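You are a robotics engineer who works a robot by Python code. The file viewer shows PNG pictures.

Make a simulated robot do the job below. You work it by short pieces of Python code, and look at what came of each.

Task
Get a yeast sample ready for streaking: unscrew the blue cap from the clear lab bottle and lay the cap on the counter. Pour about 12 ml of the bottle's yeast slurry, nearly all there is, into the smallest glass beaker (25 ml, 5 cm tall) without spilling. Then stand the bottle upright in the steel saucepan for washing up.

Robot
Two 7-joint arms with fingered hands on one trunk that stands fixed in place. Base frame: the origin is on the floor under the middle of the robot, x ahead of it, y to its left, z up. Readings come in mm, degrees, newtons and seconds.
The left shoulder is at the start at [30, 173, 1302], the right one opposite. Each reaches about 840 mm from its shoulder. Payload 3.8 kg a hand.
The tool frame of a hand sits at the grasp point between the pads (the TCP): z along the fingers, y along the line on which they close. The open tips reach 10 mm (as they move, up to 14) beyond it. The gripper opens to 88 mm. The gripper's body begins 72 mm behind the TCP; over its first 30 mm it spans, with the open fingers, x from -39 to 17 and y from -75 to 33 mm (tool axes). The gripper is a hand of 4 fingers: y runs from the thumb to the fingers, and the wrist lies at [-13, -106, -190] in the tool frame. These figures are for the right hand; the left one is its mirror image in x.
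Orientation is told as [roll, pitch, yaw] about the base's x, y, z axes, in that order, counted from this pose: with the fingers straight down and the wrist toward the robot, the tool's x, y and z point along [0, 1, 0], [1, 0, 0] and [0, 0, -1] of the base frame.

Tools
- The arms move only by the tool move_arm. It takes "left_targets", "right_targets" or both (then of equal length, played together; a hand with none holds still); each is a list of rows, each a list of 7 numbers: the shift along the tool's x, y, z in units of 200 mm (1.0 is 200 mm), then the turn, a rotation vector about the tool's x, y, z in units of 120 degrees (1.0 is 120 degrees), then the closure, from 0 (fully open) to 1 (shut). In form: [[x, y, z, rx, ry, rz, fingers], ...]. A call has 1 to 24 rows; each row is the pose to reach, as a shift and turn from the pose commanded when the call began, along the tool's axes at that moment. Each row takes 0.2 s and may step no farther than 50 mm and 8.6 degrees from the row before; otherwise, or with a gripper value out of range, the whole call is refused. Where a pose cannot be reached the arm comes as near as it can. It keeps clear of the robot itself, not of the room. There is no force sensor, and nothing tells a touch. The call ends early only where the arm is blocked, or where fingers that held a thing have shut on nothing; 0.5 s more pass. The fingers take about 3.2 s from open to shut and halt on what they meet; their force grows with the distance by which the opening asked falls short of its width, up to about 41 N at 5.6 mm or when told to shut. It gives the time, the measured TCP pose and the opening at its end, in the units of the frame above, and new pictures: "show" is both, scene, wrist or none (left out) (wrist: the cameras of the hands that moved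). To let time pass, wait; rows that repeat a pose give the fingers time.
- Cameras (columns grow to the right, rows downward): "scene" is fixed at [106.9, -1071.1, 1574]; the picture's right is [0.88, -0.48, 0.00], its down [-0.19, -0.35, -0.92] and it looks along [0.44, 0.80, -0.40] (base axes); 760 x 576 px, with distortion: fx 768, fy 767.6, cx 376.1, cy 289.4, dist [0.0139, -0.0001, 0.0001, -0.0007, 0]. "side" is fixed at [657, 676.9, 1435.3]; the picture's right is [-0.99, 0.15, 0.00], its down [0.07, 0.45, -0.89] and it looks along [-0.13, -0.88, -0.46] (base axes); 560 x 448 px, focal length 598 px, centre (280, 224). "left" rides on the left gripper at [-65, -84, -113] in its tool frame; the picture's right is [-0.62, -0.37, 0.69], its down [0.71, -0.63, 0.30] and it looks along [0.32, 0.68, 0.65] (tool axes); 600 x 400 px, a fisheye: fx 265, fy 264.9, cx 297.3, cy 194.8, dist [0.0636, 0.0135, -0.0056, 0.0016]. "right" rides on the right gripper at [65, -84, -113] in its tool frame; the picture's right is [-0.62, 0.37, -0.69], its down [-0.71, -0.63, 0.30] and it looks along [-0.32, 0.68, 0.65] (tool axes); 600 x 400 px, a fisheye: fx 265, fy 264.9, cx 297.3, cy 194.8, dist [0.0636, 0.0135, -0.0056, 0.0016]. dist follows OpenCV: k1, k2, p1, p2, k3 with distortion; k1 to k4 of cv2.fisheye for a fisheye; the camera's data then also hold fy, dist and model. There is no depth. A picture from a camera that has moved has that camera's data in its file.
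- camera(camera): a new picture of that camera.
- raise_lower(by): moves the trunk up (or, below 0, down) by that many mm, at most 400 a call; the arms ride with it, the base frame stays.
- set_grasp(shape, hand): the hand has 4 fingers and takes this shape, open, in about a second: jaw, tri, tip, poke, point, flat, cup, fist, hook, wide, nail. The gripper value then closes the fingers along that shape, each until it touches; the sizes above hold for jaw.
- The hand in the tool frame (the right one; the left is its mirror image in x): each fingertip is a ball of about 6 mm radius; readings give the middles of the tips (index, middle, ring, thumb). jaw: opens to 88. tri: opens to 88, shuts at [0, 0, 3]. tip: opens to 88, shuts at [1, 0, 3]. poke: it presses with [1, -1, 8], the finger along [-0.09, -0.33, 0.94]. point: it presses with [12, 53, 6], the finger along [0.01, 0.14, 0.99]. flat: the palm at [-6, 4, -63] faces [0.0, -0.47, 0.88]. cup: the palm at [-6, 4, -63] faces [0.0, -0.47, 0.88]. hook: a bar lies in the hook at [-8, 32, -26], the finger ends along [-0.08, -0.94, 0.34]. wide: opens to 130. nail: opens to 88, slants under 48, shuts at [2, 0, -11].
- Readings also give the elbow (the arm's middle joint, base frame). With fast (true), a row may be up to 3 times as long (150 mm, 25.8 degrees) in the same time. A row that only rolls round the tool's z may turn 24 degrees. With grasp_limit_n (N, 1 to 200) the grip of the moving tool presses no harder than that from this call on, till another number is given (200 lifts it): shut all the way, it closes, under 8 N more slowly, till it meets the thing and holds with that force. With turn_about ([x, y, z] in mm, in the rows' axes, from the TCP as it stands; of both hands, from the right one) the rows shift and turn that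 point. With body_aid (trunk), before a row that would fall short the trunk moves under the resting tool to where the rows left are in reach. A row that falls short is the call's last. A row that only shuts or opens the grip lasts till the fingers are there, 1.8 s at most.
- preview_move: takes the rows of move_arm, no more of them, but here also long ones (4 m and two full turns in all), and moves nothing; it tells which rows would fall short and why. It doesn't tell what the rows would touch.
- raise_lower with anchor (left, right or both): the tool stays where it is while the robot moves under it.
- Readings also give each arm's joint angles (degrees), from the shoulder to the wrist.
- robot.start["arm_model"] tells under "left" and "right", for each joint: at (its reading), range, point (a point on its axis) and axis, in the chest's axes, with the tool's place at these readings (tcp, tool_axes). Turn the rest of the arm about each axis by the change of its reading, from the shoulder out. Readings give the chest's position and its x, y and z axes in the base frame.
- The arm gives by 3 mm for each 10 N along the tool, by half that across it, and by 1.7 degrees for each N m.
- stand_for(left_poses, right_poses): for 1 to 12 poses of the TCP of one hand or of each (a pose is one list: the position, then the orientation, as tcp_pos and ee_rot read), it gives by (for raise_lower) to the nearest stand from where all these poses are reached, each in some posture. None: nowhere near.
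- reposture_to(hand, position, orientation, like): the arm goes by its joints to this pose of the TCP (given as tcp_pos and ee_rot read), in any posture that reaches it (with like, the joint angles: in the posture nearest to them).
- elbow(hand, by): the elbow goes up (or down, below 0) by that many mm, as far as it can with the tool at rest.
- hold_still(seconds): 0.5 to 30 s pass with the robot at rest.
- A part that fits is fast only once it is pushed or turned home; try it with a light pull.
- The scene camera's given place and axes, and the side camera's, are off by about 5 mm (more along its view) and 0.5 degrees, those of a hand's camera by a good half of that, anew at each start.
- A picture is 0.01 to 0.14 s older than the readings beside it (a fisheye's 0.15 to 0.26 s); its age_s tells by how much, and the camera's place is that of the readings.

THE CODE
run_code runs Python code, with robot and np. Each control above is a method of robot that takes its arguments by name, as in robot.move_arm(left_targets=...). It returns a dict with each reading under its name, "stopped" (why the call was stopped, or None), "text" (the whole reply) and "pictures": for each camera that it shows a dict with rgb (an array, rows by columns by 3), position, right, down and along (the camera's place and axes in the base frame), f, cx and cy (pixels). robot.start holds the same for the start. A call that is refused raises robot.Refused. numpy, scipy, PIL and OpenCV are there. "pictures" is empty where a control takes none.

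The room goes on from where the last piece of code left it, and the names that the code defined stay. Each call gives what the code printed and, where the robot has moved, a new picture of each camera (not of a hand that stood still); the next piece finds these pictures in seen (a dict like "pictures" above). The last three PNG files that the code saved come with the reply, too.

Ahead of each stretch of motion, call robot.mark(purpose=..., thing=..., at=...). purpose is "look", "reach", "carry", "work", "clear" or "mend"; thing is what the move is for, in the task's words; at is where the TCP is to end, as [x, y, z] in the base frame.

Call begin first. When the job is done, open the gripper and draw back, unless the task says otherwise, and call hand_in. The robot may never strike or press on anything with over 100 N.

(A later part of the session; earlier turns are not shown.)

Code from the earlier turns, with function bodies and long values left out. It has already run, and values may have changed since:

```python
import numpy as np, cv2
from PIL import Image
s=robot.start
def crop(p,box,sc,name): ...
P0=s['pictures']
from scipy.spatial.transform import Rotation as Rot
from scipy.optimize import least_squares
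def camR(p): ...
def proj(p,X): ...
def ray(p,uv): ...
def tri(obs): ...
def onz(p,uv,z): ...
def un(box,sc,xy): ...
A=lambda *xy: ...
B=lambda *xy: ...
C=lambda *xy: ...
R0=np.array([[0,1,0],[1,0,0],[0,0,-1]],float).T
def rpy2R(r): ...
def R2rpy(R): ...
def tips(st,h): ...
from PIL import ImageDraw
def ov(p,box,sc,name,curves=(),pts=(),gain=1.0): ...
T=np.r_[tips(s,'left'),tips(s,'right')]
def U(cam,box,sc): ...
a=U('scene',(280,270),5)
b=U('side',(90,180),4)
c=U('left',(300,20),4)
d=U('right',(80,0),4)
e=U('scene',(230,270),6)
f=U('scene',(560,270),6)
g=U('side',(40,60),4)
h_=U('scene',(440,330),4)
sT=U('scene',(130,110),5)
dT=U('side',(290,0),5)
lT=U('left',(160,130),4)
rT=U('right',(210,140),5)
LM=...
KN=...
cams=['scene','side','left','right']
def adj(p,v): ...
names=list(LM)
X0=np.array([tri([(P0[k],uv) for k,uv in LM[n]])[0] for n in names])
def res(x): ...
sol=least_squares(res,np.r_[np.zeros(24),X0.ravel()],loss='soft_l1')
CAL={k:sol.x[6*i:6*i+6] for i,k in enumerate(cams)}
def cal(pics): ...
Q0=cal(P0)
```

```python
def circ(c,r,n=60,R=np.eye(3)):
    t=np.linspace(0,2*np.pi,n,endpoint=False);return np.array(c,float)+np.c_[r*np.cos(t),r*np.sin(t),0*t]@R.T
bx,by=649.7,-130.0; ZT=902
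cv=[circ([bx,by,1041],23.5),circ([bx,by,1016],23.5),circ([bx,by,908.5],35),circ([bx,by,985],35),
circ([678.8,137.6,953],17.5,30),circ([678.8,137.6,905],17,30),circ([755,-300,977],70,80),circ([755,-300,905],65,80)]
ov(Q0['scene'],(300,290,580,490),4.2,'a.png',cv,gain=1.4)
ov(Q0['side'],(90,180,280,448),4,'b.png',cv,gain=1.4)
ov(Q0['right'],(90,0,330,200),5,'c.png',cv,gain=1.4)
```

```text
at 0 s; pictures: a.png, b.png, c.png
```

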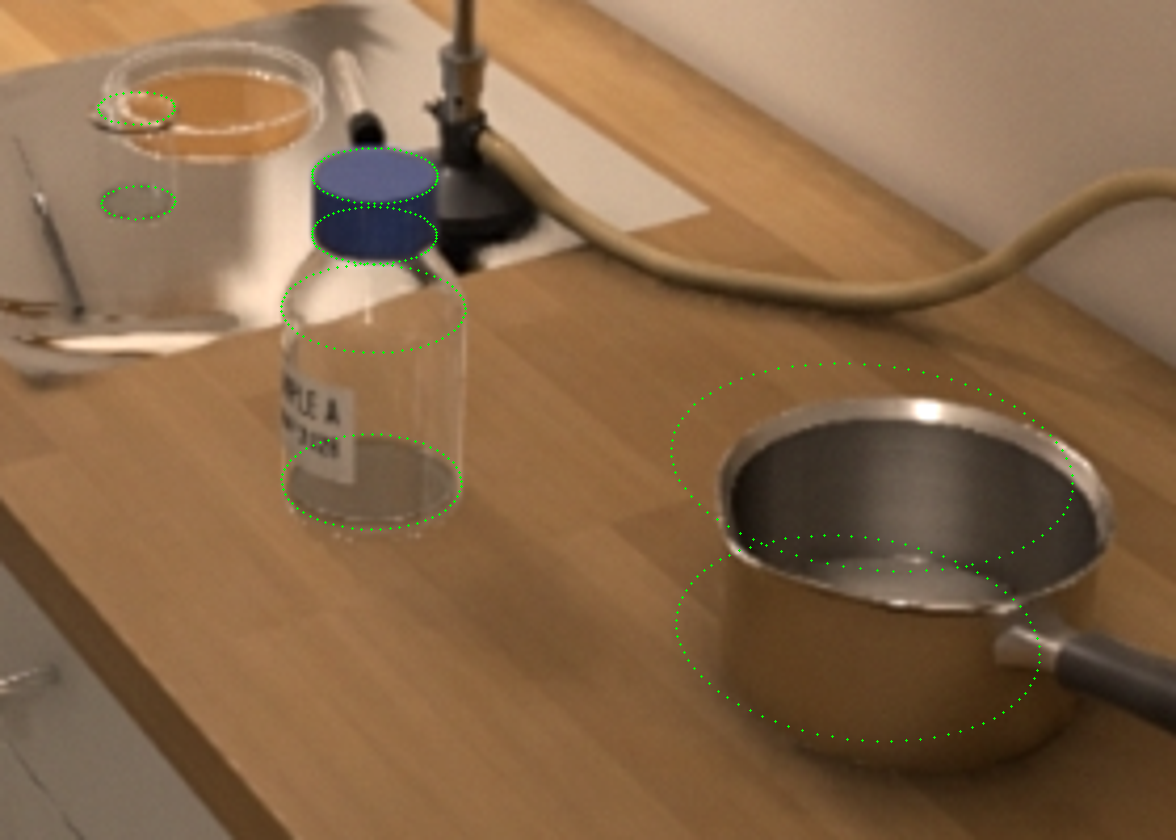

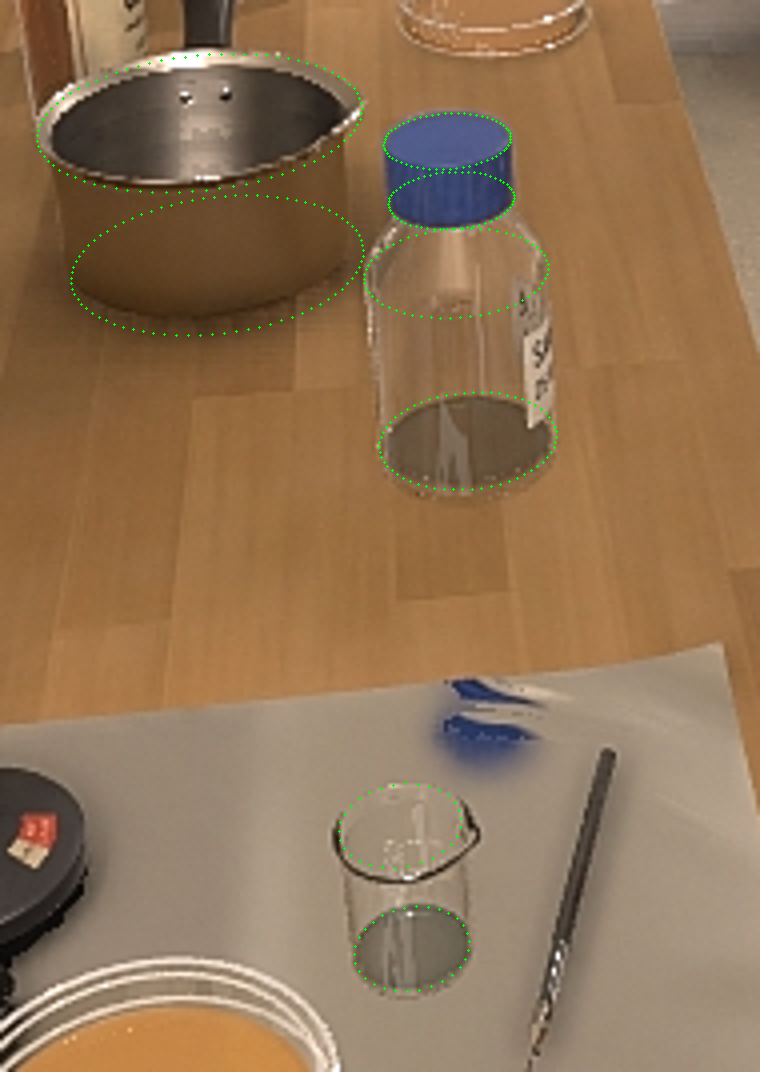

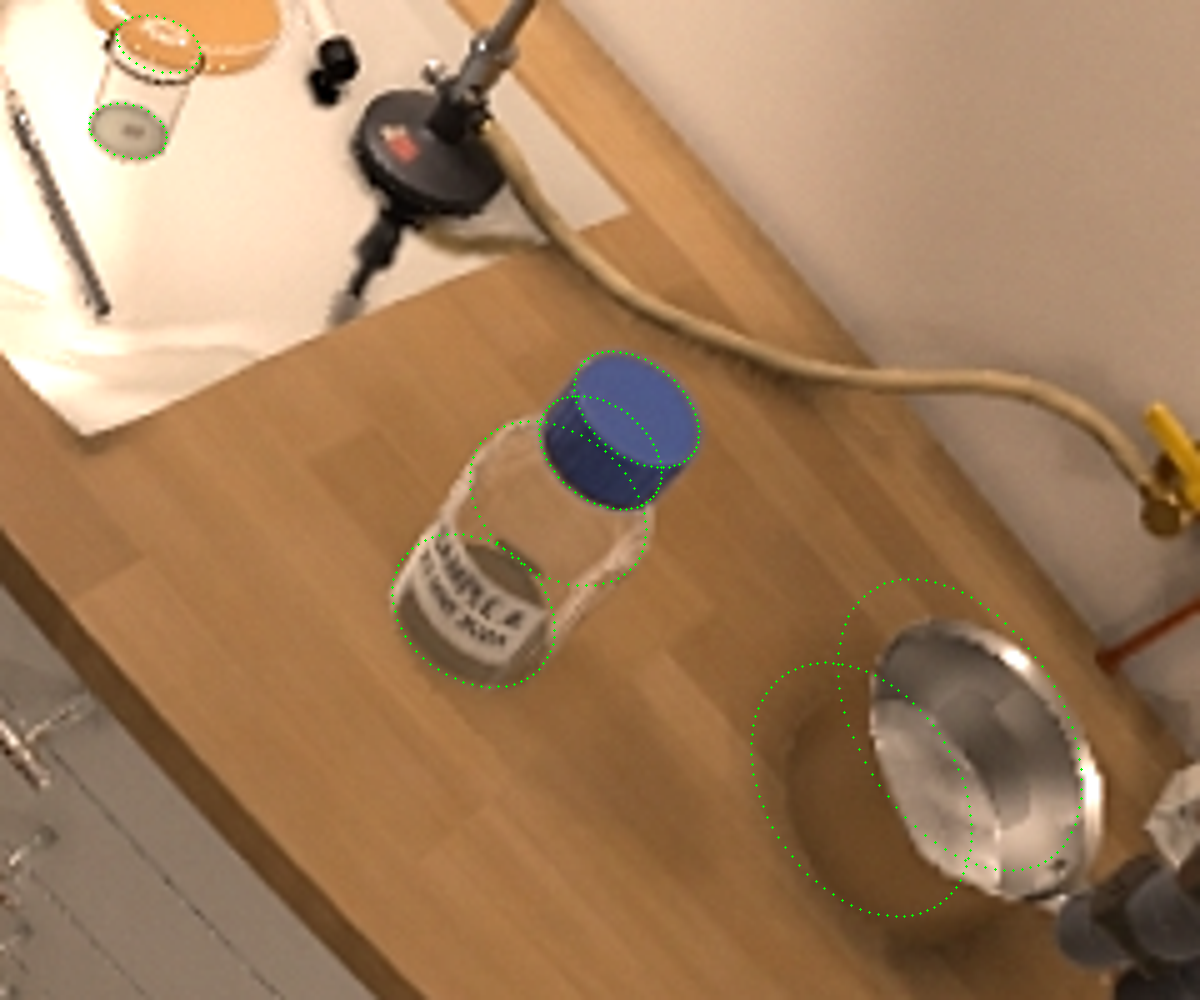

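```python
def fitcirc(obs,x0,fix={}):
    def r(x):
        x=x.copy()
        for k,v in fix.items(): x[k]=v
        cc=circ(x[:3],x[3],1500);out=[]
        for p,uv in obs: out.append(np.min(np.linalg.norm(proj(p,cc)-uv,axis=1)))
        return out
    so=least_squares(r,np.array(x0,float),diff_step=1e-4,x_scale=1.);return so.x.round(1),np.round(so.fun,1)
def V(p,box,sc,l): return [(p,un(box,sc,xy)) for xy in l]
pan=V(Q0['scene'],(300,290),4.2,[(925,397),(800,411),(1040,422),(1112,515),(1070,583),(900,609),(720,490)])+V(Q0['side'],(90,180),4,[(36,132),(200,186),(100,178),(280,166),(200,49),(100,68),(300,58)])+V(Q0['right'],(90,0),5,[(935,619),(1020,652),(1102,795),(1070,885),(871,700)])
print(fitcirc(pan,[755,-320,975,68]))
bk=V(Q0['side'],(90,180),4,[(335,835),(352,868),(400,880),(445,868),(400,784),(355,797),(450,792)])+V(Q0['scene'],(230,270),6,[(610,308),(650,303),(675,280),(575,302),(620,253)])+V(Q0['right'],(90,0),5,[(106,42),(130,71),(170,82),(203,62)])
print(fitcirc(bk,[679,137,950,18]))
print('burner top',tri([(Q0['scene'],(411,273)),(Q0['side'],(62,308)),(Q0['left'],un((300,20),4,(105,370)))]))
print('flame tip',tri([(Q0['scene'],(412,230)),(Q0['side'],(50,242)),(Q0['left'],(296,88))]))
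print('petri',tri([(Q0['scene'],e(725,245)[1]),(Q0['left'],c(148,712)[1])]))
for uv in [(300,415),(430,565),(200,285)]: print(onz(Q0['scene'],uv,902))
for uv in [(260,200),(330,440)]: print(onz(Q0['side'],uv,902))
print('petri2',onz(Q0['side'],(213,184),905))
print('incubator',onz(Q0['scene'],(222,272),910),onz(Q0['scene'],(362,250),910))
print('shelf',tri([(Q0['scene'],(561,48)),(Q0['right'],(493,9))]))
```

```text
(array([ 760.2, -319.3,  971.5,   69. ]), array([0.6, 0.7, 2.1, 1.2, 0.2, 1.1, 0.6, 0.4, 1.3, 0.1, 0.9, 0.4, 0.9,
       0.4, 0.7, 0.3, 0.4, 0.4, 0.4]))
(array([677.9, 137.7, 951.1,  20.2]), array([0.3, 0.1, 0. , 0.2, 0.2, 0.8, 0.4, 0.1, 0.2, 0.2, 0.2, 0.2, 0.1,
       0. , 0.1, 0.1]))
burner top (array([ 817.3,   78.8, 1035.2]), [array([-0.2, -0.4]), array([-0. ,  0.9]), array([ 0.3, -0.4])])
flame tip (array([ 816.1,   77.6, 1120.5]), [array([-0.5, -0.1]), array([0.1, 1.4]), array([-0.2, -1. ])])
petri (array([749.5, 201. , 921.6]), [array([-0.4,  0.4]), array([-0.3, -0.4])])
[513.90565602 -81.92832836 902.        ]
[ 516.76727165 -465.37025776  902.        ]
[534.98966912 525.09103123 902.        ]
[ 522.02799562 -466.03333366  902.        ]
[524.21592687 195.59063265 902.        ]
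petri2 [ 615.887476   -560.61161021  905.        ]
incubator [598.14243335 558.32240646 910.        ] [954.4626262  535.07103221 910.        ]
shelf (array([ 812. , -289.8, 1458.3]), [array([ 2.5, 12.6]), array([ 7.4, -6.6])])
at 0 s; pictures: none, as the robot has not moved
```

```python
def onplane(p,uv,P,n):
    o,d=ray(p,uv);return o+d*np.dot(np.array(P)-o,n)/np.dot(d,n)
RL=rpy2R(s['left_ee_rot']);pL=np.array(s['left_tcp_pos'])
for n,xy,x in [('ringK',(342,402),29),('ringP',(222,595),26),('ringD',(185,708),24),('ringT',(178,768),23),('midK',(285,380),10),('midP',(152,575),10),('idxK',(278,360),-9),('idxP',(138,552),-7),('thT',(642,711),0),('thI',(632,632),0),('thM',(588,497),0),('thB',(555,380),0),('flange',(715,140),13),('fl_a',(588,68),13),('fl_b',(820,245),13)]:
    X=onplane(Q0['side'],dT(*xy)[1],pL+RL[:,0]*x,RL[:,0]);print(n,(RL.T@(X-pL)).round(0))
# bottle profile from scene silhouette
v=np.array([bx,by,0])-Q0['scene']['position'];v[2]=0;v/=np.linalg.norm(v)
prof=[(901.5,32),(906,35),(950,35),(990,35),(997,33.5),(1004,29),(1010,24),(1016,20)]
cv=[circ([bx,by,z],r,50) for z,r in prof]
ov(Q0['scene'],(350,315,430,425),9,'a.png',cv,gain=1.5)
ov(Q0['side'],(170,200,240,310),9,'b.png',cv,gain=1.5)
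ov(Q0['side'],(170,200,240,310),9,'c.png',gain=1.5)
AM=s['arm_model']
def fk(h,q,chest,allp=False):
    m=AM[h];R=np.eye(3);t=np.zeros(3);pts=[];ax=[]
    for i in range(7):
        a_=np.array(m['axis'][i]);a_/=np.linalg.norm(a_);p_=np.array(m['point'][i])
        pts.append(R@p_+t+chest);ax.append(R@a_)
        Ri=Rot.from_rotvec(a_*np.radians(q[i]-m['at'][i])).as_matrix()
        t=R@(p_-Ri@p_)+t;R=R@Ri
    P=R@np.array(m['tcp'])+t+chest;RR=R@np.array(m['tool_axes']).T
    return (P,RR,np.array(pts),np.array(ax)) if allp else (P,RR)
def ik(h,P,R,q,chest,it=60):
    q=np.array(q,float);rg=np.array(AM[h]['range'])
    for _ in range(it):
        p,r,pts,ax=fk(h,q,chest,True)
        er=np.r_[(P-p)/300,Rot.from_matrix(R@r.T).as_rotvec()]
        if np.linalg.norm(er)<2e-4:break
        J=np.r_[np.cross(ax,p-pts).T/300,ax.T]
        dq=J.T@np.linalg.solve(J@J.T+1e-3*np.eye(6),er);dq*=min(1,.2/np.abs(dq).max())
        q=np.clip(q+np.degrees(dq),rg[:,0],rg[:,1])
    return q,np.linalg.norm(P-p),np.degrees(np.linalg.norm(er[3:])),pts
print(fk('right',s['right_joint angles'],np.array(s['chest position'])))
```

```text
ringK [ 29.  24. -71.]
ringP [ 26.  43. -35.]
ringD [ 24.  49. -13.]
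ringT [23. 50. -1.]
midK [ 10.  29. -70.]
midP [ 10.  53. -35.]
idxK [ -9.  26. -70.]
idxP [ -7.  52. -34.]
thT [  0. -50.   1.]
thI [ -0. -47. -16.]
thM [  0. -35. -43.]
thB [  0. -26. -66.]
flange [  13.  -47. -111.]
fl_a [  13.  -22. -124.]
fl_b [ 13. -70. -92.]
(array([ 392.32839827, -278.7847684 , 1226.24006774]), array([[-7.15299957e-05,  9.99999914e-01,  5.06668023e-04],
       [ 9.99999987e-01,  7.16503138e-05, -1.78237370e-04],
       [-1.78273626e-04,  5.06655257e-04, -9.99999906e-01]]))
at 0 s; pictures: a.png, b.png, c.png
```

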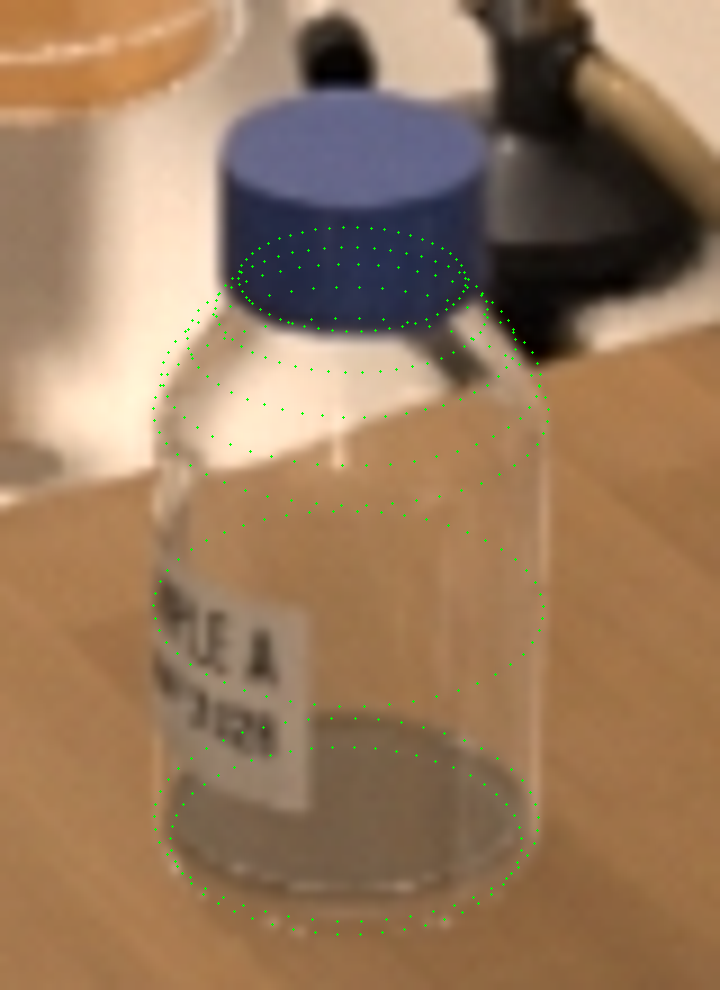

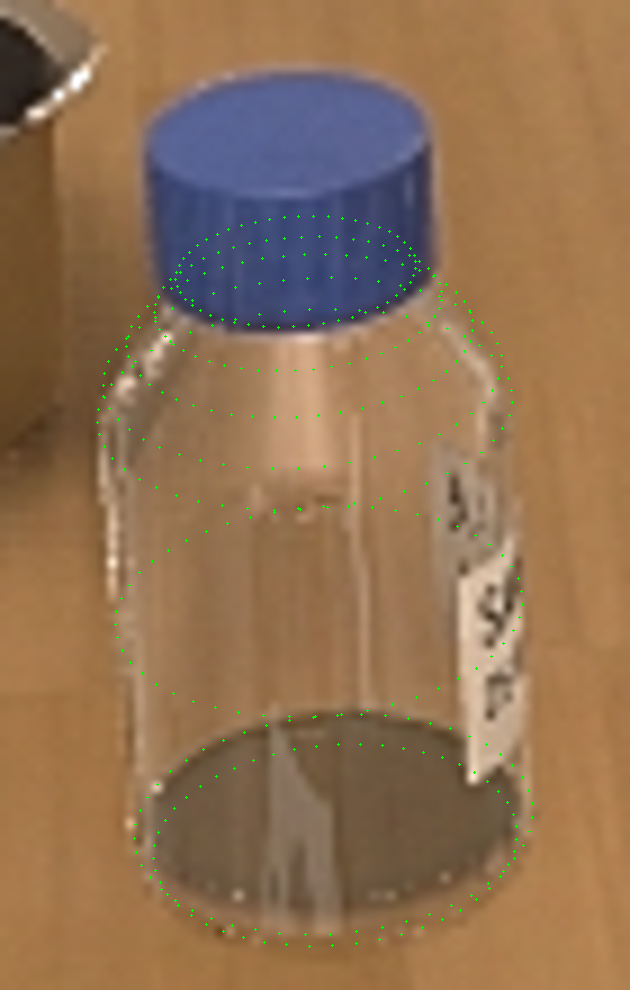

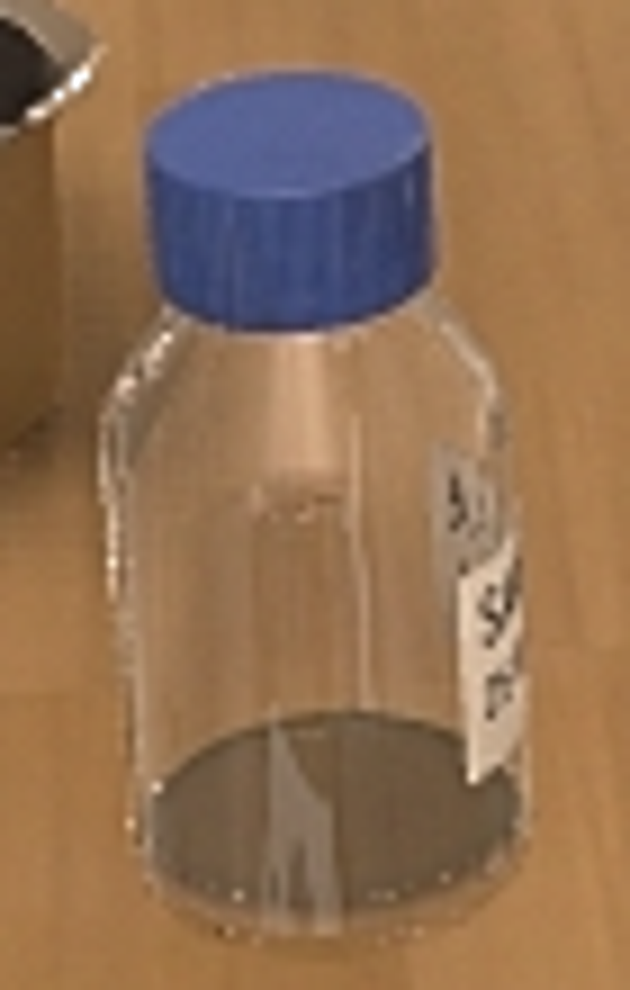

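```python
def Rz(a): return Rot.from_euler('z',a,degrees=True).as_matrix()
def Rax(ax,a): ax=np.array(ax,float);return Rot.from_rotvec(ax/np.linalg.norm(ax)*np.radians(a)).as_matrix()
def sideR(psi,al):
    a_=np.radians(al);z=np.array([np.cos(a_),0,-np.sin(a_)]);x=np.array([np.sin(a_),0,np.cos(a_)]);return Rz(psi)@np.c_[x,np.cross(z,x),z]
AL=30;HG=76;ZT=901.5
# bottle frame (origin bottom centre, x = hand's forward) in tool frame
Rtb=sideR(0,AL).T; ptb=Rtb@np.array([-3,0,-HG])
def tool_from_bottle(pb,Rb): R=Rb@Rtb.T;return np.array(pb,float)-R@ptb,R
def interp(A,B,t):
    rv=Rot.from_matrix(B[1]@A[1].T).as_rotvec();return A[0]+(B[0]-A[0])*t,Rot.from_rotvec(rv*t).as_matrix()@A[1]
def sim(h,poses,q,chest,n=8,pr=True):
    cur=fk(h,q,chest)
    for nm,Pz in poses:
        me=0
        for t in np.linspace(0,1,n+1)[1:]:
            q,e1,e2,pts=ik(h,*interp(cur,Pz,t),q,chest);me=max(me,e1)
        cur=Pz
        if pr:print(nm,q.round(0),'err',round(me,1),'elb',pts[3].round(0),'wr',pts[5].round(0))
    return q
LIPH=136;LIPR=18
def pourpose(lip,th,az,g):
    # g: azimuth (bottle frame) of the side that goes down; az: world azimuth of pour
    Rb=Rz(az)@Rax([0,1,0],th)@Rz(-g)
    l=Rz(g)@np.array([LIPR,0,LIPH]);return tool_from_bottle(np.array(lip)-Rb@l,Rb)
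ch=np.array([0.2,-0.7,1201.7])
for az,g_ in [(100,55),(110,60),(110,70),(100,70),(100,45)]:
    print('---',az,g_)
    ps=[('grasp',tool_from_bottle([bx,by,ZT],Rz(60))),('hold',tool_from_bottle([568,-38,ZT],Rz(100)))]
    ps+=[('p%d'%th,pourpose([678,130,lz],th,az,g_)) for th,lz in[(30,1080),(70,1000),(100,963),(120,963),(135,963),(60,1050)]]
    ps+=[('overpan',tool_from_bottle([765,-315,ZT+90],Rz(35))),('pan',tool_from_bottle([765,-315,ZT+3],Rz(35)))]
    sim('right',ps,s['right_joint angles'],ch)
    for th in(100,135):
        P,R=pourpose([678,130,963],th,az,g_);print(' cam',(P+R@[65,-84,-113]).round(),'bottom',(P+R@ptb).round(),'flange',(P+R@[-13,-47,-111]).round())
print('left')
_=sim('left',[('y%d'%y,(np.array([568,-38,1033.]),rpy2R([0,0,y]))) for y in(-60,-100,-120,-135,-60,0,30,60,90)],s['left_joint angles'],ch)
```

```text
--- 100 55
grasp [ 16.  59.   6.  96. -30. -36.  58.] err 0.0 elb [ 313. -294. 1304.] wr [ 474. -222. 1062.]
hold [  21.   61.   14.   91. -100.  -34.   98.] err 0.0 elb [ 313. -310. 1284.] wr [ 493. -222. 1062.]
p30 [-35.  74. -16.  77.  55. -45.   4.] err 0.0 elb [ 296.  -29. 1318.] wr [ 485.   84. 1115.]
p70 [-40.  89. -27.  66.  62. -57. -25.] err 0.0 elb [ 287.   19. 1244.] wr [ 481.  109. 1034.]
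p100 [-42. 100. -33.  57.  63. -64. -48.] err 0.0 elb [ 276.   37. 1190.] wr [478. 124. 986.]
p120 [-43. 104. -38.  53.  62. -67. -64.] err 0.0 elb [ 268.   44. 1172.] wr [477. 130. 975.]
p135 [-44. 107. -42.  51.  61. -68. -75.] err 0.0 elb [ 262.   47. 1158.] wr [477. 131. 965.]
p60 [-41.  81. -25.  72.  61. -53. -19.] err 0.0 elb [ 284.    8. 1290.] wr [ 482.  103. 1086.]
overpan [ 18.  58.   2.  66.  -7. -14.  54.] err 0.0 elb [ 309. -304. 1303.] wr [ 567. -324. 1152.]
pan [ 22.  70.   6.  59. -12. -18.  54.] err 0.0 elb [ 323. -309. 1238.] wr [ 567. -324. 1065.]
 cam [572. 161. 939.] bottom [7.010e+02 1.000e+00 1.004e+03] flange [ 573.  102. 1002.]
 cam [576. 139. 915.] bottom [ 692.   48. 1072.] flange [ 569.  126. 1000.]
--- 110 60
grasp [ 16.  59.   6.  96. -30. -36.  58.] err 0.0 elb [ 313. -294. 1304.] wr [ 474. -222. 1062.]
hold [  21.   61.   14.   91. -100.  -34.   98.] err 0.0 elb [ 313. -310. 1284.] wr [ 493. -222. 1062.]
p30 [-30.  73. -12.  78.  41. -46.   9.] err 0.0 elb [ 309.  -51. 1313.] wr [ 491.   65. 1106.]
p70 [-36.  89. -25.  68.  45. -60. -14.] err 0.0 elb [3.00e+02 1.00e+00 1.24e+03] wr [ 485.   80. 1018.]
p100 [-38.  99. -34.  60.  46. -68. -34.] err 0.0 elb [ 288.   22. 1187.] wr [483.  86. 969.]
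p120 [-41. 103. -40.  58.  45. -71. -47.] err 0.0 elb [ 278.   32. 1172.] wr [483.  87. 960.]
p135 [-42. 106. -44.  57.  44. -73. -57.] err 0.0 elb [ 272.   38. 1160.] wr [484.  85. 953.]
p60 [-37.  80. -22.  74.  44. -56.  -9.] err 0.0 elb [ 297.  -11. 1286.] wr [ 486.   77. 1071.]
overpan [ 17.  58.   2.  66.  -7. -14.  54.] err 0.0 elb [ 309. -303. 1304.] wr [ 567. -324. 1152.]
pan [ 22.  70.   5.  59. -12. -19.  55.] err 0.0 elb [ 323. -309. 1238.] wr [ 567. -324. 1065.]
 cam [571. 142. 931.] bottom [ 723.    7. 1004.] flange [579.  82. 992.]
 cam [581. 117. 909.] bottom [ 707.   52. 1072.] flange [572. 100. 993.]
--- 110 70
grasp [ 16.  59.   6.  96. -30. -36.  58.] err 0.0 elb [ 313. -294. 1304.] wr [ 474. -222. 1062.]
hold [  21.   61.   14.   91. -100.  -34.   98.] err 0.0 elb [ 313. -310. 1284.] wr [ 493. -222. 1062.]
p30 [-28.  77.  -4.  73.  47. -58.   4.] err 0.0 elb [ 316.  -50. 1290.] wr [ 485.   95. 1089.]
p70 [-32.  94. -18.  61.  43. -72. -15.] err 0.0 elb [ 308.   -8. 1206.] wr [485.  93. 986.]
p100 [-32. 104. -29.  51.  40. -78. -33.] err 0.0 elb [ 297.    3. 1151.] wr [489.  82. 935.]
p120 [-34. 106. -37.  51.  37. -80. -44.] err 0.0 elb [ 291.    9. 1143.] wr [493.  72. 930.]
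p135 [-35. 108. -42.  51.  34. -81. -53.] err 0.0 elb [ 287.   13. 1138.] wr [496.  64. 929.]
p60 [-33.  84. -15.  69.  44. -68. -10.] err 0.0 elb [ 308.  -17. 1256.] wr [ 485.   95. 1041.]
overpan [ 19.  58.   4.  66.  -5. -14.  50.] err 0.0 elb [ 308. -307. 1302.] wr [ 567. -324. 1152.]
pan [ 23.  70.   8.  59. -11. -18.  51.] err 0.0 elb [ 321. -313. 1236.] wr [ 567. -324. 1065.]
 cam [581. 143. 915.] bottom [ 723.    7. 1004.] flange [580.  79. 974.]
 cam [593. 109. 898.] bottom [ 707.   52. 1072.] flange [577.  87. 980.]
--- 100 70
grasp [ 16.  59.   6.  96. -30. -36.  58.] err 0.0 elb [ 313. -294. 1304.] wr [ 474. -222. 1062.]
hold [  21.   61.   14.   91. -100.  -34.   98.] err 0.0 elb [ 313. -310. 1284.] wr [ 493. -222. 1062.]
p30 [-31.  80.  -4.  67.  59. -65.  -2.] err 0.0 elb [ 310.  -28. 1278.] wr [ 481.  129. 1089.]
p70 [-33.  97. -17.  54.  55. -76. -24.] err 0.0 elb [ 299.    6. 1190.] wr [482. 127. 986.]
p100 [-34. 107. -27.  44.  50. -79. -44.] err 0.0 elb [ 288.   11. 1137.] wr [484. 115. 935.]
p120 [-35. 109. -34.  45.  47. -80. -56.] err 0.0 elb [ 283.   16. 1133.] wr [486. 105. 930.]
p135 [-37. 109. -40.  47.  43. -79. -64.] err 0.0 elb [ 280.   20. 1131.] wr [487.  96. 929.]
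p60 [-35.  88. -14.  63.  56. -73. -19.] err 0.0 elb [ 3.010e+02 -1.000e+00  1.242e+03] wr [ 481.  129. 1041.]
overpan [ 19.  58.   5.  66.  -3. -14.  48.] err 0.1 elb [ 308. -309. 1301.] wr [ 567. -324. 1152.]
pan [ 24.  70.   9.  59. -10. -18.  48.] err 0.0 elb [ 320. -316. 1234.] wr [ 567. -324. 1065.]
 cam [584. 159. 915.] bottom [7.010e+02 1.000e+00 1.004e+03] flange [572.  97. 974.]
 cam [590. 124. 898.] bottom [ 692.   48. 1072.] flange [571. 105. 980.]
--- 100 45
grasp [ 16.  59.   6.  96. -30. -36.  58.] err 0.0 elb [ 313. -294. 1304.] wr [ 474. -222. 1062.]
hold [  21.   61.   14.   91. -100.  -34.   98.] err 0.0 elb [ 313. -310. 1284.] wr [ 493. -222. 1062.]
p30 [-40.  72. -28.  79.  46. -29.  15.] err 0.0 elb [ 284.  -20. 1331.] wr [ 495.   56. 1132.]
p70 [-49.  90. -43.  70.  72. -37. -24.] err 0.0 elb [ 261.   46. 1256.] wr [ 487.   98. 1066.]
p100 [-49. 100. -46.  59.  81. -48. -54.] err 0.0 elb [ 254.   60. 1202.] wr [ 482.  130. 1020.]
p120 [-49. 105. -48.  53.  82. -54. -73.] err 0.0 elb [ 249.   64. 1178.] wr [ 479.  147. 1004.]
p135 [-49. 108. -51.  48.  81. -57. -86.] err 0.0 elb [ 247.   63. 1158.] wr [477. 156. 990.]
p60 [-50.  82. -42.  75.  68. -31. -15.] err 0.0 elb [ 257.   37. 1298.] wr [ 489.   87. 1115.]
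overpan [ 16.  58.  -1.  66. -10. -14.  59.] err 0.0 elb [ 311. -299. 1305.] wr [ 567. -324. 1152.]
pan [ 20.  69.   2.  59. -15. -19.  60.] err 0.0 elb [ 325. -302. 1241.] wr [ 567. -324. 1065.]
 cam [567. 164. 956.] bottom [7.010e+02 1.000e+00 1.004e+03] flange [ 577.  106. 1020.]
 cam [569. 151. 928.] bottom [ 692.   48. 1072.] flange [ 571.  139. 1013.]
left
y-60 [ 12.  60.  41.  84. -49.  32. -18.] err 0.0 elb [ 321.  256. 1319.] wr [ 526.   60. 1223.]
y-100 [ 12.  77.  58.  57. -42.  68. -69.] err 0.0 elb [ 347.  226. 1242.] wr [ 599.   64. 1223.]
y-120 [  2.  84.  60.  32. -42.  90. -92.] err 0.0 elb [ 353.  158. 1223.] wr [ 632.   47. 1223.]
y-135 [  -9.   90.   58.   10.  -43.  106. -112.] err 13.7 elb [ 350.  120. 1218.] wr [ 636.   32. 1224.]
y-60 [-129.  118.   41.    2.  -68.   92. -172.] err 887.5 elb [-159.  -72. 1105.] wr [-318. -323. 1065.]
y0 [-129.  118.   25.    2.  -93.  108. -172.] err 840.0 elb [-151.  -77. 1102.] wr [-316. -324. 1064.]
y30 [-129.  118.   34.    2.  -91.  110. -172.] err 807.0 elb [-156.  -74. 1103.] wr [-317. -324. 1065.]
y60 [-129.  118.   43.    2.  -89.  108. -172.] err 790.7 elb [-160.  -72. 1105.] wr [-318. -323. 1065.]
y90 [-129.  118.   50.    2.  -88.  113. -172.] err 775.8 elb [-163.  -70. 1108.] wr [-319. -322. 1066.]
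at 0 s; pictures: none, as the robot has not moved
```

```python
for az,g_ in [(110,25),(105,25),(112,20),(-80,-90)]:
    print('---',az,g_)
    ps=[('grasp',tool_from_bottle([bx,by,ZT],Rz(60))),('hold',tool_from_bottle([568,-38,ZT],Rz(90)))]
    ps+=[('p%d'%th,pourpose([678,130,lz],th,az,g_)) for th,lz in[(30,1080),(70,1000),(100,963),(120,963),(135,963),(60,1050)]]
    ps+=[('overpan',tool_from_bottle([765,-315,ZT+90],Rz(35))),('pan',tool_from_bottle([765,-315,ZT+3],Rz(35)))]
    sim('right',ps,s['right_joint angles'],ch)
    for th in(100,135):
        P,R=pourpose([678,130,963],th,az,g_);print(' cam',(P+R@[65,-84,-113]).round(),'bottom',(P+R@ptb).round(),'flange',(P+R@[-13,-47,-111]).round())
print('left')
_=sim('left',[('y%d'%y,(np.array([568,-38,1033.]),rpy2R([0,0,y]))) for y in(-60,-100,-115,-60,-30,0,30,60,90)],s['left_joint angles'],ch)
ov(P0['scene'],(100,40,260,240),5,'a.png',pts=[P0['right']['position'],P0['left']['position']],gain=1.8)
ov(P0['side'],(380,0,560,100),5,'b.png',pts=[P0['right']['position'],P0['left']['position']],gain=1.8)
```

```text
--- 110 25
grasp [ 16.  59.   6.  96. -30. -36.  58.] err 0.0 elb [ 313. -294. 1304.] wr [ 474. -222. 1062.]
hold [ 22.  59.  15.  99. -73. -31.  75.] err 0.0 elb [ 307. -315. 1294.] wr [ 462. -206. 1062.]
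p30 [-19.  66.  -8.  70. -31.  -8.  52.] err 0.0 elb [ 324. -119. 1327.] wr [ 554.  -18. 1163.]
p70 [-49.  89. -58.  68.  -9.  -7.  49.] err 0.0 elb [ 264.   40. 1267.] wr [ 528.   54. 1126.]
p100 [-58. 111. -83.  61.  -4.   7.  52.] err 0.0 elb [ 220.   86. 1168.] wr [ 506.  116. 1082.]
p120 [-58. 118. -91.  55. -17.  19.  58.] err 2.8 elb [ 210.   87. 1137.] wr [ 493.  152. 1062.]
p135 [-56. 118. -85.  48. -40.  31.  63.] err 1.7 elb [ 216.   82. 1131.] wr [ 485.  172. 1035.]
p60 [-45.  78. -49.  70. -34.  -7.  69.] err 0.0 elb [ 274.    8. 1314.] wr [ 536.   34. 1170.]
overpan [  1.  62. -31.  66. -34. -20. 107.] err 0.0 elb [ 328. -239. 1311.] wr [ 567. -324. 1152.]
pan [  4.  74. -34.  59. -26. -25. 104.] err 0.0 elb [ 346. -234. 1245.] wr [ 567. -324. 1065.]
 cam [562. 150. 992.] bottom [ 723.    7. 1004.] flange [ 598.  101. 1053.]
 cam [559. 156. 953.] bottom [ 707.   52. 1072.] flange [ 581.  149. 1037.]
--- 105 25
grasp [ 16.  59.   6.  96. -30. -36.  58.] err 0.0 elb [ 313. -294. 1304.] wr [ 474. -222. 1062.]
hold [ 22.  59.  15.  99. -73. -31.  75.] err 0.0 elb [ 307. -315. 1294.] wr [ 462. -206. 1062.]
p30 [-25.  66. -17.  73. -15. -10.  47.] err 0.0 elb [ 313.  -92. 1337.] wr [ 542.   -6. 1163.]
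p70 [-52.  91. -61.  68.   2.  -2.  46.] err 0.0 elb [ 254.   53. 1259.] wr [ 522.   67. 1126.]
p100 [-57. 112. -85.  58.   2.  15.  50.] err 0.0 elb [ 220.   86. 1163.] wr [ 505.  131. 1082.]
p120 [-56. 118. -92.  48. -10.  28.  51.] err 1.1 elb [ 218.   81. 1135.] wr [ 496.  167. 1060.]
p135 [-52. 118. -87.  38. -31.  40.  52.] err 0.9 elb [ 231.   69. 1128.] wr [ 490.  189. 1035.]
p60 [-48.  80. -52.  71. -17.  -4.  59.] err 0.0 elb [ 265.   20. 1312.] wr [ 528.   46. 1170.]
overpan [  6.  60. -20.  66. -29. -17.  93.] err 0.0 elb [ 322. -260. 1313.] wr [ 567. -324. 1152.]
pan [  9.  71. -23.  59. -24. -23.  92.] err 0.0 elb [ 340. -256. 1248.] wr [ 567. -324. 1065.]
 cam [564. 160. 992.] bottom [ 712.    4. 1004.] flange [ 596.  108. 1053.]
 cam [562. 166. 953.] bottom [ 700.   49. 1072.] flange [ 583.  158. 1037.]
--- 112 20
grasp [ 16.  59.   6.  96. -30. -36.  58.] err 0.0 elb [ 313. -294. 1304.] wr [ 474. -222. 1062.]
hold [ 22.  59.  15.  99. -73. -31.  75.] err 0.0 elb [ 307. -315. 1294.] wr [ 462. -206. 1062.]
p30 [ -3.  69.  21.  64. -67.   7.  62.] err 0.0 elb [ 342. -178. 1290.] wr [ 573.  -29. 1170.]
p70 [-44.  84. -51.  65. -51.  -4.  80.] err 0.0 elb [ 280.   16. 1282.] wr [ 542.   48. 1139.]
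p100 [-53. 100. -65.  59. -52.  12.  78.] err 0.0 elb [ 245.   69. 1217.] wr [ 515.  116. 1096.]
p120 [-55. 105. -67.  53. -55.  27.  70.] err 0.0 elb [ 234.   77. 1189.] wr [ 499.  155. 1072.]
p135 [-54. 110. -68.  45. -58.  37.  62.] err 0.0 elb [ 233.   75. 1162.] wr [ 489.  178. 1045.]
p60 [-35.  71. -31.  66. -52.   0.  67.] err 0.0 elb [ 298.  -43. 1328.] wr [ 551.   26. 1183.]
overpan [  1.  62. -31.  66. -34. -20. 107.] err 0.0 elb [ 328. -239. 1311.] wr [ 567. -324. 1152.]
pan [  4.  74. -34.  59. -26. -25. 104.] err 0.0 elb [ 346. -234. 1245.] wr [ 567. -324. 1065.]
 cam [ 562.  148. 1001.] bottom [ 727.    9. 1004.] flange [ 605.  102. 1060.]
 cam [558. 158. 960.] bottom [ 709.   53. 1072.] flange [ 584.  153. 1042.]
--- -80 -90
grasp [ 16.  59.   6.  96. -30. -36.  58.] err 0.0 elb [ 313. -294. 1304.] wr [ 474. -222. 1062.]
hold [ 22.  59.  15.  99. -73. -31.  75.] err 0.0 elb [ 307. -315. 1294.] wr [ 462. -206. 1062.]
p30 [-31.  83.  10.  48.  93. -56.  17.] err 0.0 elb [ 304.  -11. 1264.] wr [ 496.  195. 1163.]
p70 [-20.  79.  14.  62.  84. -24.  49.] err 0.0 elb [ 330.  -71. 1269.] wr [ 509.  120. 1125.]
p100 [  1.  85.  38.  67.  41. -12.  84.] err 0.0 elb [ 354. -158. 1208.] wr [ 521.   56. 1081.]
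p120 [14. 95. 57. 68. 30. -6. 85.] err 0.0 elb [ 347. -205. 1140.] wr [ 527.   19. 1058.]
p135 [ 21. 103.  67.  67.  27.   2.  84.] err 0.0 elb [ 333. -218. 1094.] wr [ 531.   -2. 1034.]
p60 [-57.  91. -62.  60.  63.  23. 129.] err 0.0 elb [ 232.   71. 1268.] wr [ 506.  141. 1169.]
overpan [ 15.  58.  -2.  66. -12. -14.  62.] err 0.0 elb [ 312. -296. 1306.] wr [ 567. -324. 1152.]
pan [ 19.  69.  -0.  59. -16. -19.  63.] err 0.0 elb [ 327. -299. 1242.] wr [ 567. -324. 1065.]
 cam [ 629.   51. 1054.] bottom [ 655.  259. 1004.] flange [ 579.  117. 1030.]
 cam [636.  11. 998.] bottom [ 664.  212. 1072.] flange [ 586.   78. 1020.]
left
y-60 [ 12.  60.  41.  84. -49.  32. -18.] err 0.0 elb [ 321.  256. 1319.] wr [ 526.   60. 1223.]
y-100 [ 12.  77.  58.  57. -42.  68. -69.] err 0.0 elb [ 347.  226. 1242.] wr [ 599.   64. 1223.]
y-115 [  5.  82.  60.  40. -42.  84. -86.] err 0.0 elb [ 353.  181. 1228.] wr [ 624.   53. 1223.]
y-60 [ 13.  60.  42.  84. -51.  32. -17.] err 0.0 elb [ 321.  258. 1317.] wr [ 526.   60. 1223.]
y-30 [-14.  49.   5.  94. -61.  13.  38.] err 0.0 elb [ 288.  171. 1399.] wr [ 483.   26. 1223.]
y0 [-41.  54. -24.  94. -57.  17.  77.] err 0.0 elb [ 251.   68. 1414.] wr [ 462.  -25. 1223.]
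y30 [-46.  61. -27.  84. -44.  37.  94.] err 0.0 elb [ 246.   25. 1393.] wr [ 470.  -80. 1223.]
y60 [-45.  70. -28.  66. -31.  63. 107.] err 0.0 elb [2.620e+02 1.000e+00 1.349e+03] wr [ 504. -123. 1223.]
y90 [-38.  84. -29.  34. -20.  93. 121.] err 0.0 elb [ 2.960e+02 -1.000e+00  1.268e+03] wr [ 555. -144. 1223.]
at 0 s; pictures: a.png, b.png
```

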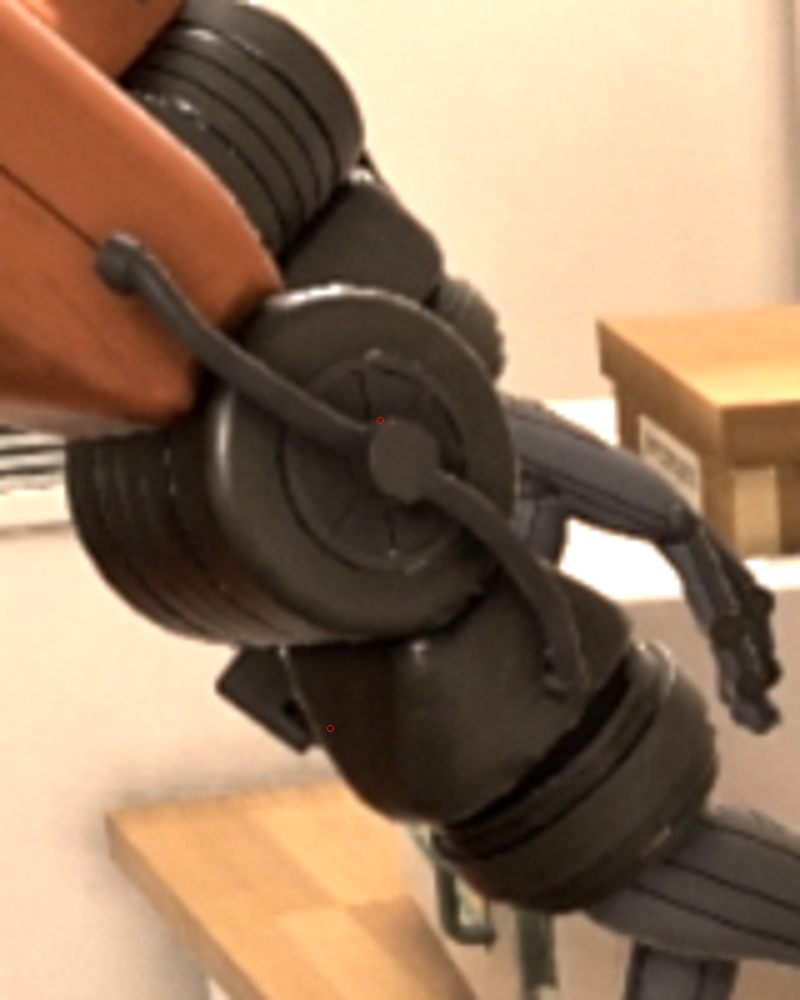

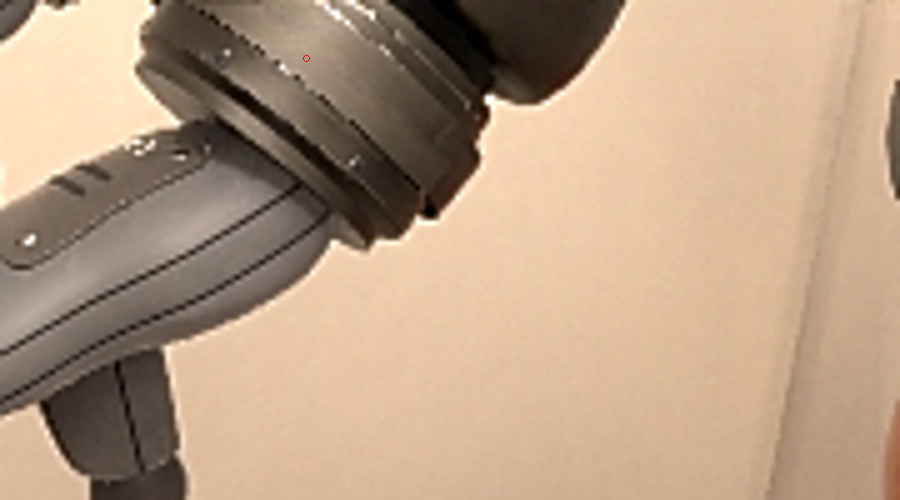

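```python
CMD={h:(np.array(s[h+'_tcp_pos']),rpy2R([0,0,0])) for h in('left','right')}
GR={'left':0.,'right':0.}
last=s
def meas(r,h): return np.array(r[h+'_tcp_pos']),rpy2R(r[h+'_ee_rot'])
def rows_of(h,poses,grips=None):
    P,R=CMD[h];out=[]
    for i,(p,r) in enumerate(poses):
        g=GR[h] if grips is None else (grips[i] if np.ndim(grips) else grips)
        out.append([float(v) for v in np.r_[R.T@(p-P)/200,np.degrees(Rot.from_matrix(R.T@r).as_rotvec())/120,g]])
    return out
def steps(h,poses):
    pr=CMD[h];m=[0,0]
    for p in poses:
        m=[max(m[0],np.linalg.norm(p[0]-pr[0])),max(m[1],np.degrees(Rot.from_matrix(p[1]@pr[1].T).magnitude()))];pr=p
    return np.round(m,1)
def report(r,hs=('left','right')):
    print('t',r.get('t'),'stopped',r['stopped'],'chest',r.get('chest position'))
    for h in hs:
        p,R=meas(r,h)
        print(h,p,r[h+'_ee_rot'],'dP',(p-CMD[h][0]).round(1),'dR',np.degrees(Rot.from_matrix(R@CMD[h][1].T).as_rotvec()).round(1),'w',r[h+'_gripper_width'],'\n   tips',r[h+'_fingertips'],'q',r[h+'_joint angles'],'elb',r[h+'_elbow'])
def kw(L,R_,gl,gr):
    k={}
    if L is not None:k['left_targets']=rows_of('left',L,gl)
    if R_ is not None:k['right_targets']=rows_of('right',R_,gr)
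    return k
def go(L=None,R=None,gl=None,gr=None,**x):
    global last
    k=kw(L,R,gl,gr);r=robot.move_arm(**k,**x);last=r
    for h,ps in(('left',L),('right',R)):
        if ps is not None: CMD[h]=ps[-1];GR[h]=k[h+'_targets'][-1][6]
    report(r)
    extra=[l for l in r['text'].split('\n') if not l.startswith(('left_','right_','t:','trunk tr','chest'))]
    if extra:print(extra)
    return r
def pv(L=None,R=None,gl=None,gr=None,**x):
    r=robot.preview_move(**kw(L,R,gl,gr),**x);print([l for l in r['text'].split('\n') if not l.startswith(('left_','right_','t:','trunk tr','chest'))]);return r
def ease(n,a=.25):
    t=np.linspace(0,1,2001);v=np.minimum(1,np.minimum(t/a+.15,(1-t)/a+.08));c=np.cumsum(v);c=(c-c[0])/(c[-1]-c[0]);return np.interp(np.arange(1,n+1)/n,t,c)
def bez(pts,t):
    pts=[np.array(p,float) for p in pts]
    while len(pts)>1: pts=[a+(b-a)*t for a,b in zip(pts,pts[1:])]
    return pts[0]
def path(A,B,n,via=(),rs=(0,1),a=.25):
    pts=[A[0],*via,B[0]];tt=np.linspace(0,1,300);c=np.array([bez(pts,t) for t in tt]);L=np.r_[0,np.cumsum(np.linalg.norm(np.diff(c,axis=0),axis=1))]
    out=[]
    for u in ease(n,a):
        t=np.interp(u*L[-1],L,tt) if L[-1]>1e-6 else u
        out.append((bez(pts,t),interp(A,B,np.clip((u-rs[0])/(rs[1]-rs[0]),0,1))[1]))
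    return out
PSI=70
GRASP=tool_from_bottle([bx,by,ZT],Rz(PSI)); fw=Rz(PSI)@[1,0,0]
PRE=(GRASP[0]-60*fw+[0,0,14],GRASP[1])
robot.mark(purpose='reach',thing='clear lab bottle',at=GRASP[0].round().tolist())
r=robot.raise_lower(by=-100);last=r
for h in CMD: CMD[h]=(CMD[h][0]+[0,0,-100],CMD[h][1])
report(r)
pR=path(CMD['right'],PRE,12,via=[PRE[0]-70*fw+[0,0,25]],rs=(0,.95));print(steps('right',pR))
pv(R=pR)
HOLDP=np.array([568,-38,ZT]);HOLD=tool_from_bottle(HOLDP,Rz(90))
for y in (0,30,50,70):
    Ls=[CMD['left']]*2+[(np.array([568,-38,1100.]),rpy2R([0,0,-110]))]+[(np.array([568,-38,1033.]),rpy2R([0,0,yy])) for yy in np.linspace(-110,y,8)]
    pv(L=Ls,R=[GRASP]+[HOLD]*(len(Ls)-1),gl=.45,gr=.2)
```

```text
t 1.8 stopped None chest [0.2, -0.4, 1203.1]
left [ 481.9  134.5 1136.6] [0.1, 0.0, -0.1] dP [-0.7 -0.7  0.8] dR [ 0.1 -0.  -0.1] w 87.3 
   tips [[-4.9, 48.2, 2.0], [9.4, 50.3, 3.1], [22.9, 50.0, -1.8], [0.2, -50.2, 1.5]] q [-20.4, 16.1, -10.9, 120.7, -68.3, 21.1, 64.7] elb [148.8, 242.2, 1498.8]
right [ 392.9 -277.4 1125.9] [0.0, -0.1, 0.1] dP [0.3 1.  0.6] dR [ 0.  -0.1  0.1] w 87.7 
   tips [[4.3, 48.5, 2.2], [-9.0, 50.3, 3.1], [-23.8, 50.3, 0.0], [0.1, -49.9, 0.6]] q [16.8, -2.1, 1.4, 134.9, -43.9, 8.5, 19.1] elb [56.2, -287.3, 1505.8]
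[30.7  6.9]
['every row is in reach', 'right fingertips at the last pose, as now bent (base frame): [[678.0, -196.0, 996.0], [677.0, -202.0, 983.0], [673.0, -211.0, 972.0], [584.0, -165.0, 992.0]]']
['every row is in reach', 'left fingertips at the last pose, as now bent (base frame): [[617.0, -42.0, 1032.0], [618.0, -28.0, 1031.0], [618.0, -14.0, 1034.0], [518.0, -37.0, 1033.0]]', 'right fingertips at the last pose, as now bent (base frame): [[617.0, -30.0, 982.0], [618.0, -36.0, 969.0], [618.0, -46.0, 958.0], [518.0, -34.0, 978.0]]']
['every row is in reach', 'left fingertips at the last pose, as now bent (base frame): [[613.0, -17.0, 1032.0], [607.0, -5.0, 1031.0], [600.0, 7.0, 1034.0], [524.0, -62.0, 1033.0]]', 'right fingertips at the last pose, as now bent (base frame): [[617.0, -30.0, 982.0], [618.0, -36.0, 969.0], [618.0, -46.0, 958.0], [518.0, -34.0, 978.0]]']
['every row is in reach', 'left fingertips at the last pose, as now bent (base frame): [[603.0, -3.0, 1032.0], [593.0, 7.0, 1031.0], [582.0, 16.0, 1034.0], [536.0, -76.0, 1033.0]]', 'right fingertips at the last pose, as now bent (base frame): [[617.0, -30.0, 982.0], [618.0, -36.0, 969.0], [618.0, -46.0, 958.0], [518.0, -34.0, 978.0]]']
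['every row is in reach', 'left fingertips at the last pose, as now bent (base frame): [[589.0, 7.0, 1032.0], [576.0, 13.0, 1031.0], [563.0, 17.0, 1034.0], [551.0, -84.0, 1033.0]]', 'right fingertips at the last pose, as now bent (base frame): [[617.0, -30.0, 982.0], [618.0, -36.0, 969.0], [618.0, -46.0, 958.0], [518.0, -34.0, 978.0]]']
at 2 s; pictures: scene, right, left, side
```

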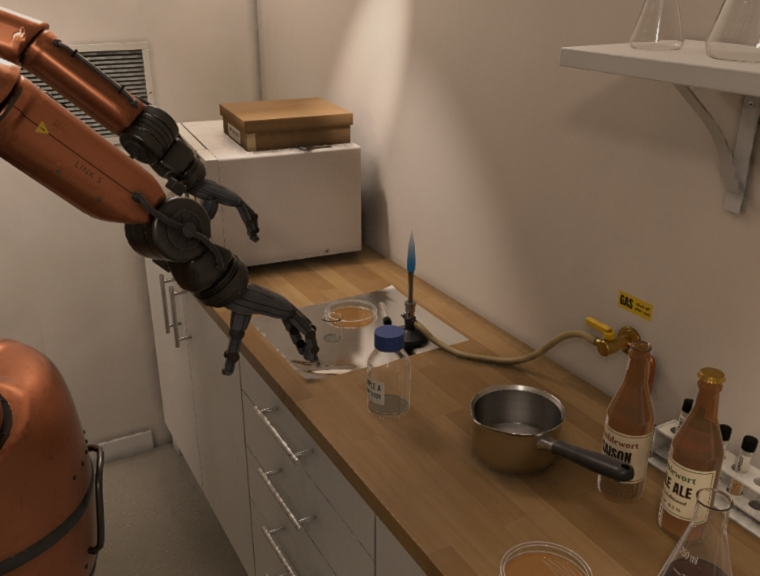

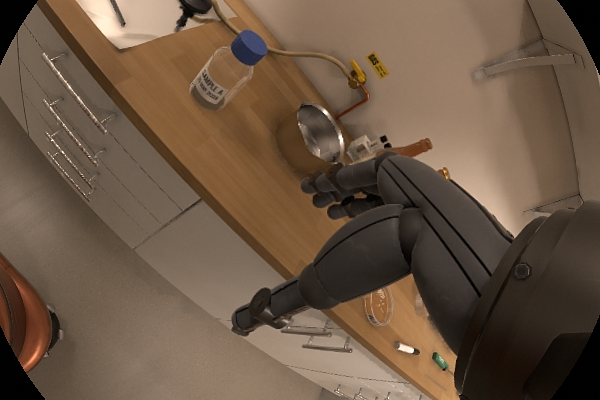

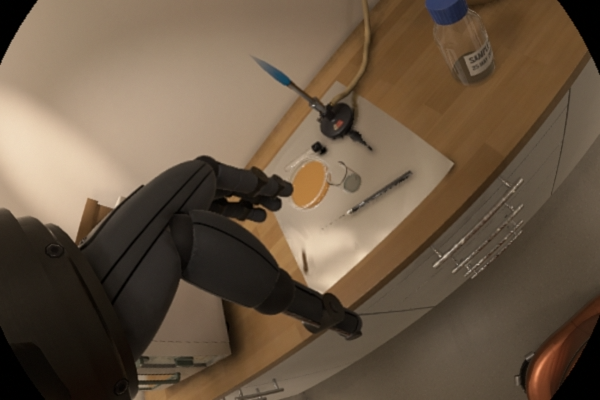

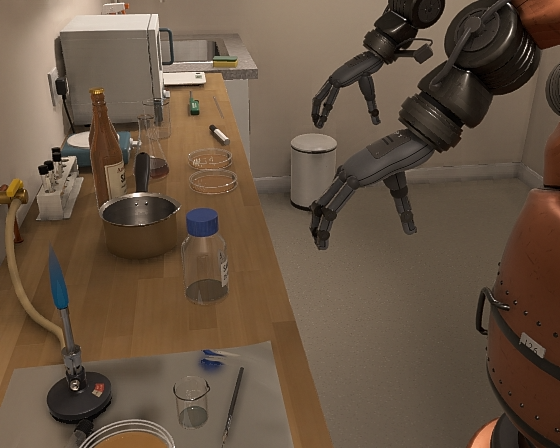

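```python
HIST=[(s,P0),(last,dict(seen))]
robot.mark(purpose='reach',thing='clear lab bottle',at=GRASP[0].round().tolist())
r=go(R=pR,show='both')
def snap(cs=('scene','side','left','right')):
    return {c:robot.camera(camera=c)['pictures'][c] for c in cs}
S=snap();HIST.append((last,S));Q=cal(S)
def bottle_curves(pb,Rb=np.eye(3),cap=True):
    l=[(1,32),(7,35),(85,35)]+([(114.5,23.5),(139.5,23.5)] if cap else [(LIPH,LIPR)])
    return [circ(np.array(pb)+Rb@[0,0,z],r_,70,Rb) for z,r_ in l]
ov(Q['right'],(100,60,400,360),3.5,'a.png',bottle_curves([bx,by,ZT]),tips(last,'right'),1.4)
ov(Q['side'],(140,170,340,330),5,'b.png',bottle_curves([bx,by,ZT]),tips(last,'right'),1.4)
ov(Q['scene'],(290,290,490,450),5,'c.png',bottle_curves([bx,by,ZT]),tips(last,'right'),1.4)
```

```text
t 4.5 stopped None chest [0.4, 0.3, 1198.0]
left [ 483.7  134.9 1137.5] [0.1, 0.0, -0.1] dP [ 1.1 -0.3  1.7] dR [ 0.1 -0.  -0.1] w 87.3 
   tips [[-4.9, 48.2, 2.0], [9.4, 50.3, 3.1], [22.9, 50.0, -1.8], [0.2, -50.2, 1.5]] q [-20.2, 15.8, -10.5, 120.4, -67.2, 21.4, 63.6] elb [144.1, 239.9, 1494.4]
right [ 630.7 -183.2  990.8] [60.2, 0.2, -19.9] dP [ 0.5  0.4 -0.7] dR [0.3 0.1 0.1] w 87.7 
   tips [[4.3, 48.5, 2.2], [-9.0, 50.3, 3.1], [-23.8, 50.3, 0.0], [0.1, -49.9, 0.6]] q [56.4, 71.7, 56.0, 92.7, 6.5, -4.4, -23.2] elb [225.3, -431.6, 1190.3]
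["right joints allow a turn about the tool's z of: [120.0, -90.0]"]
at 4 s; pictures: scene, right, side, a.png, b.png, c.png
```

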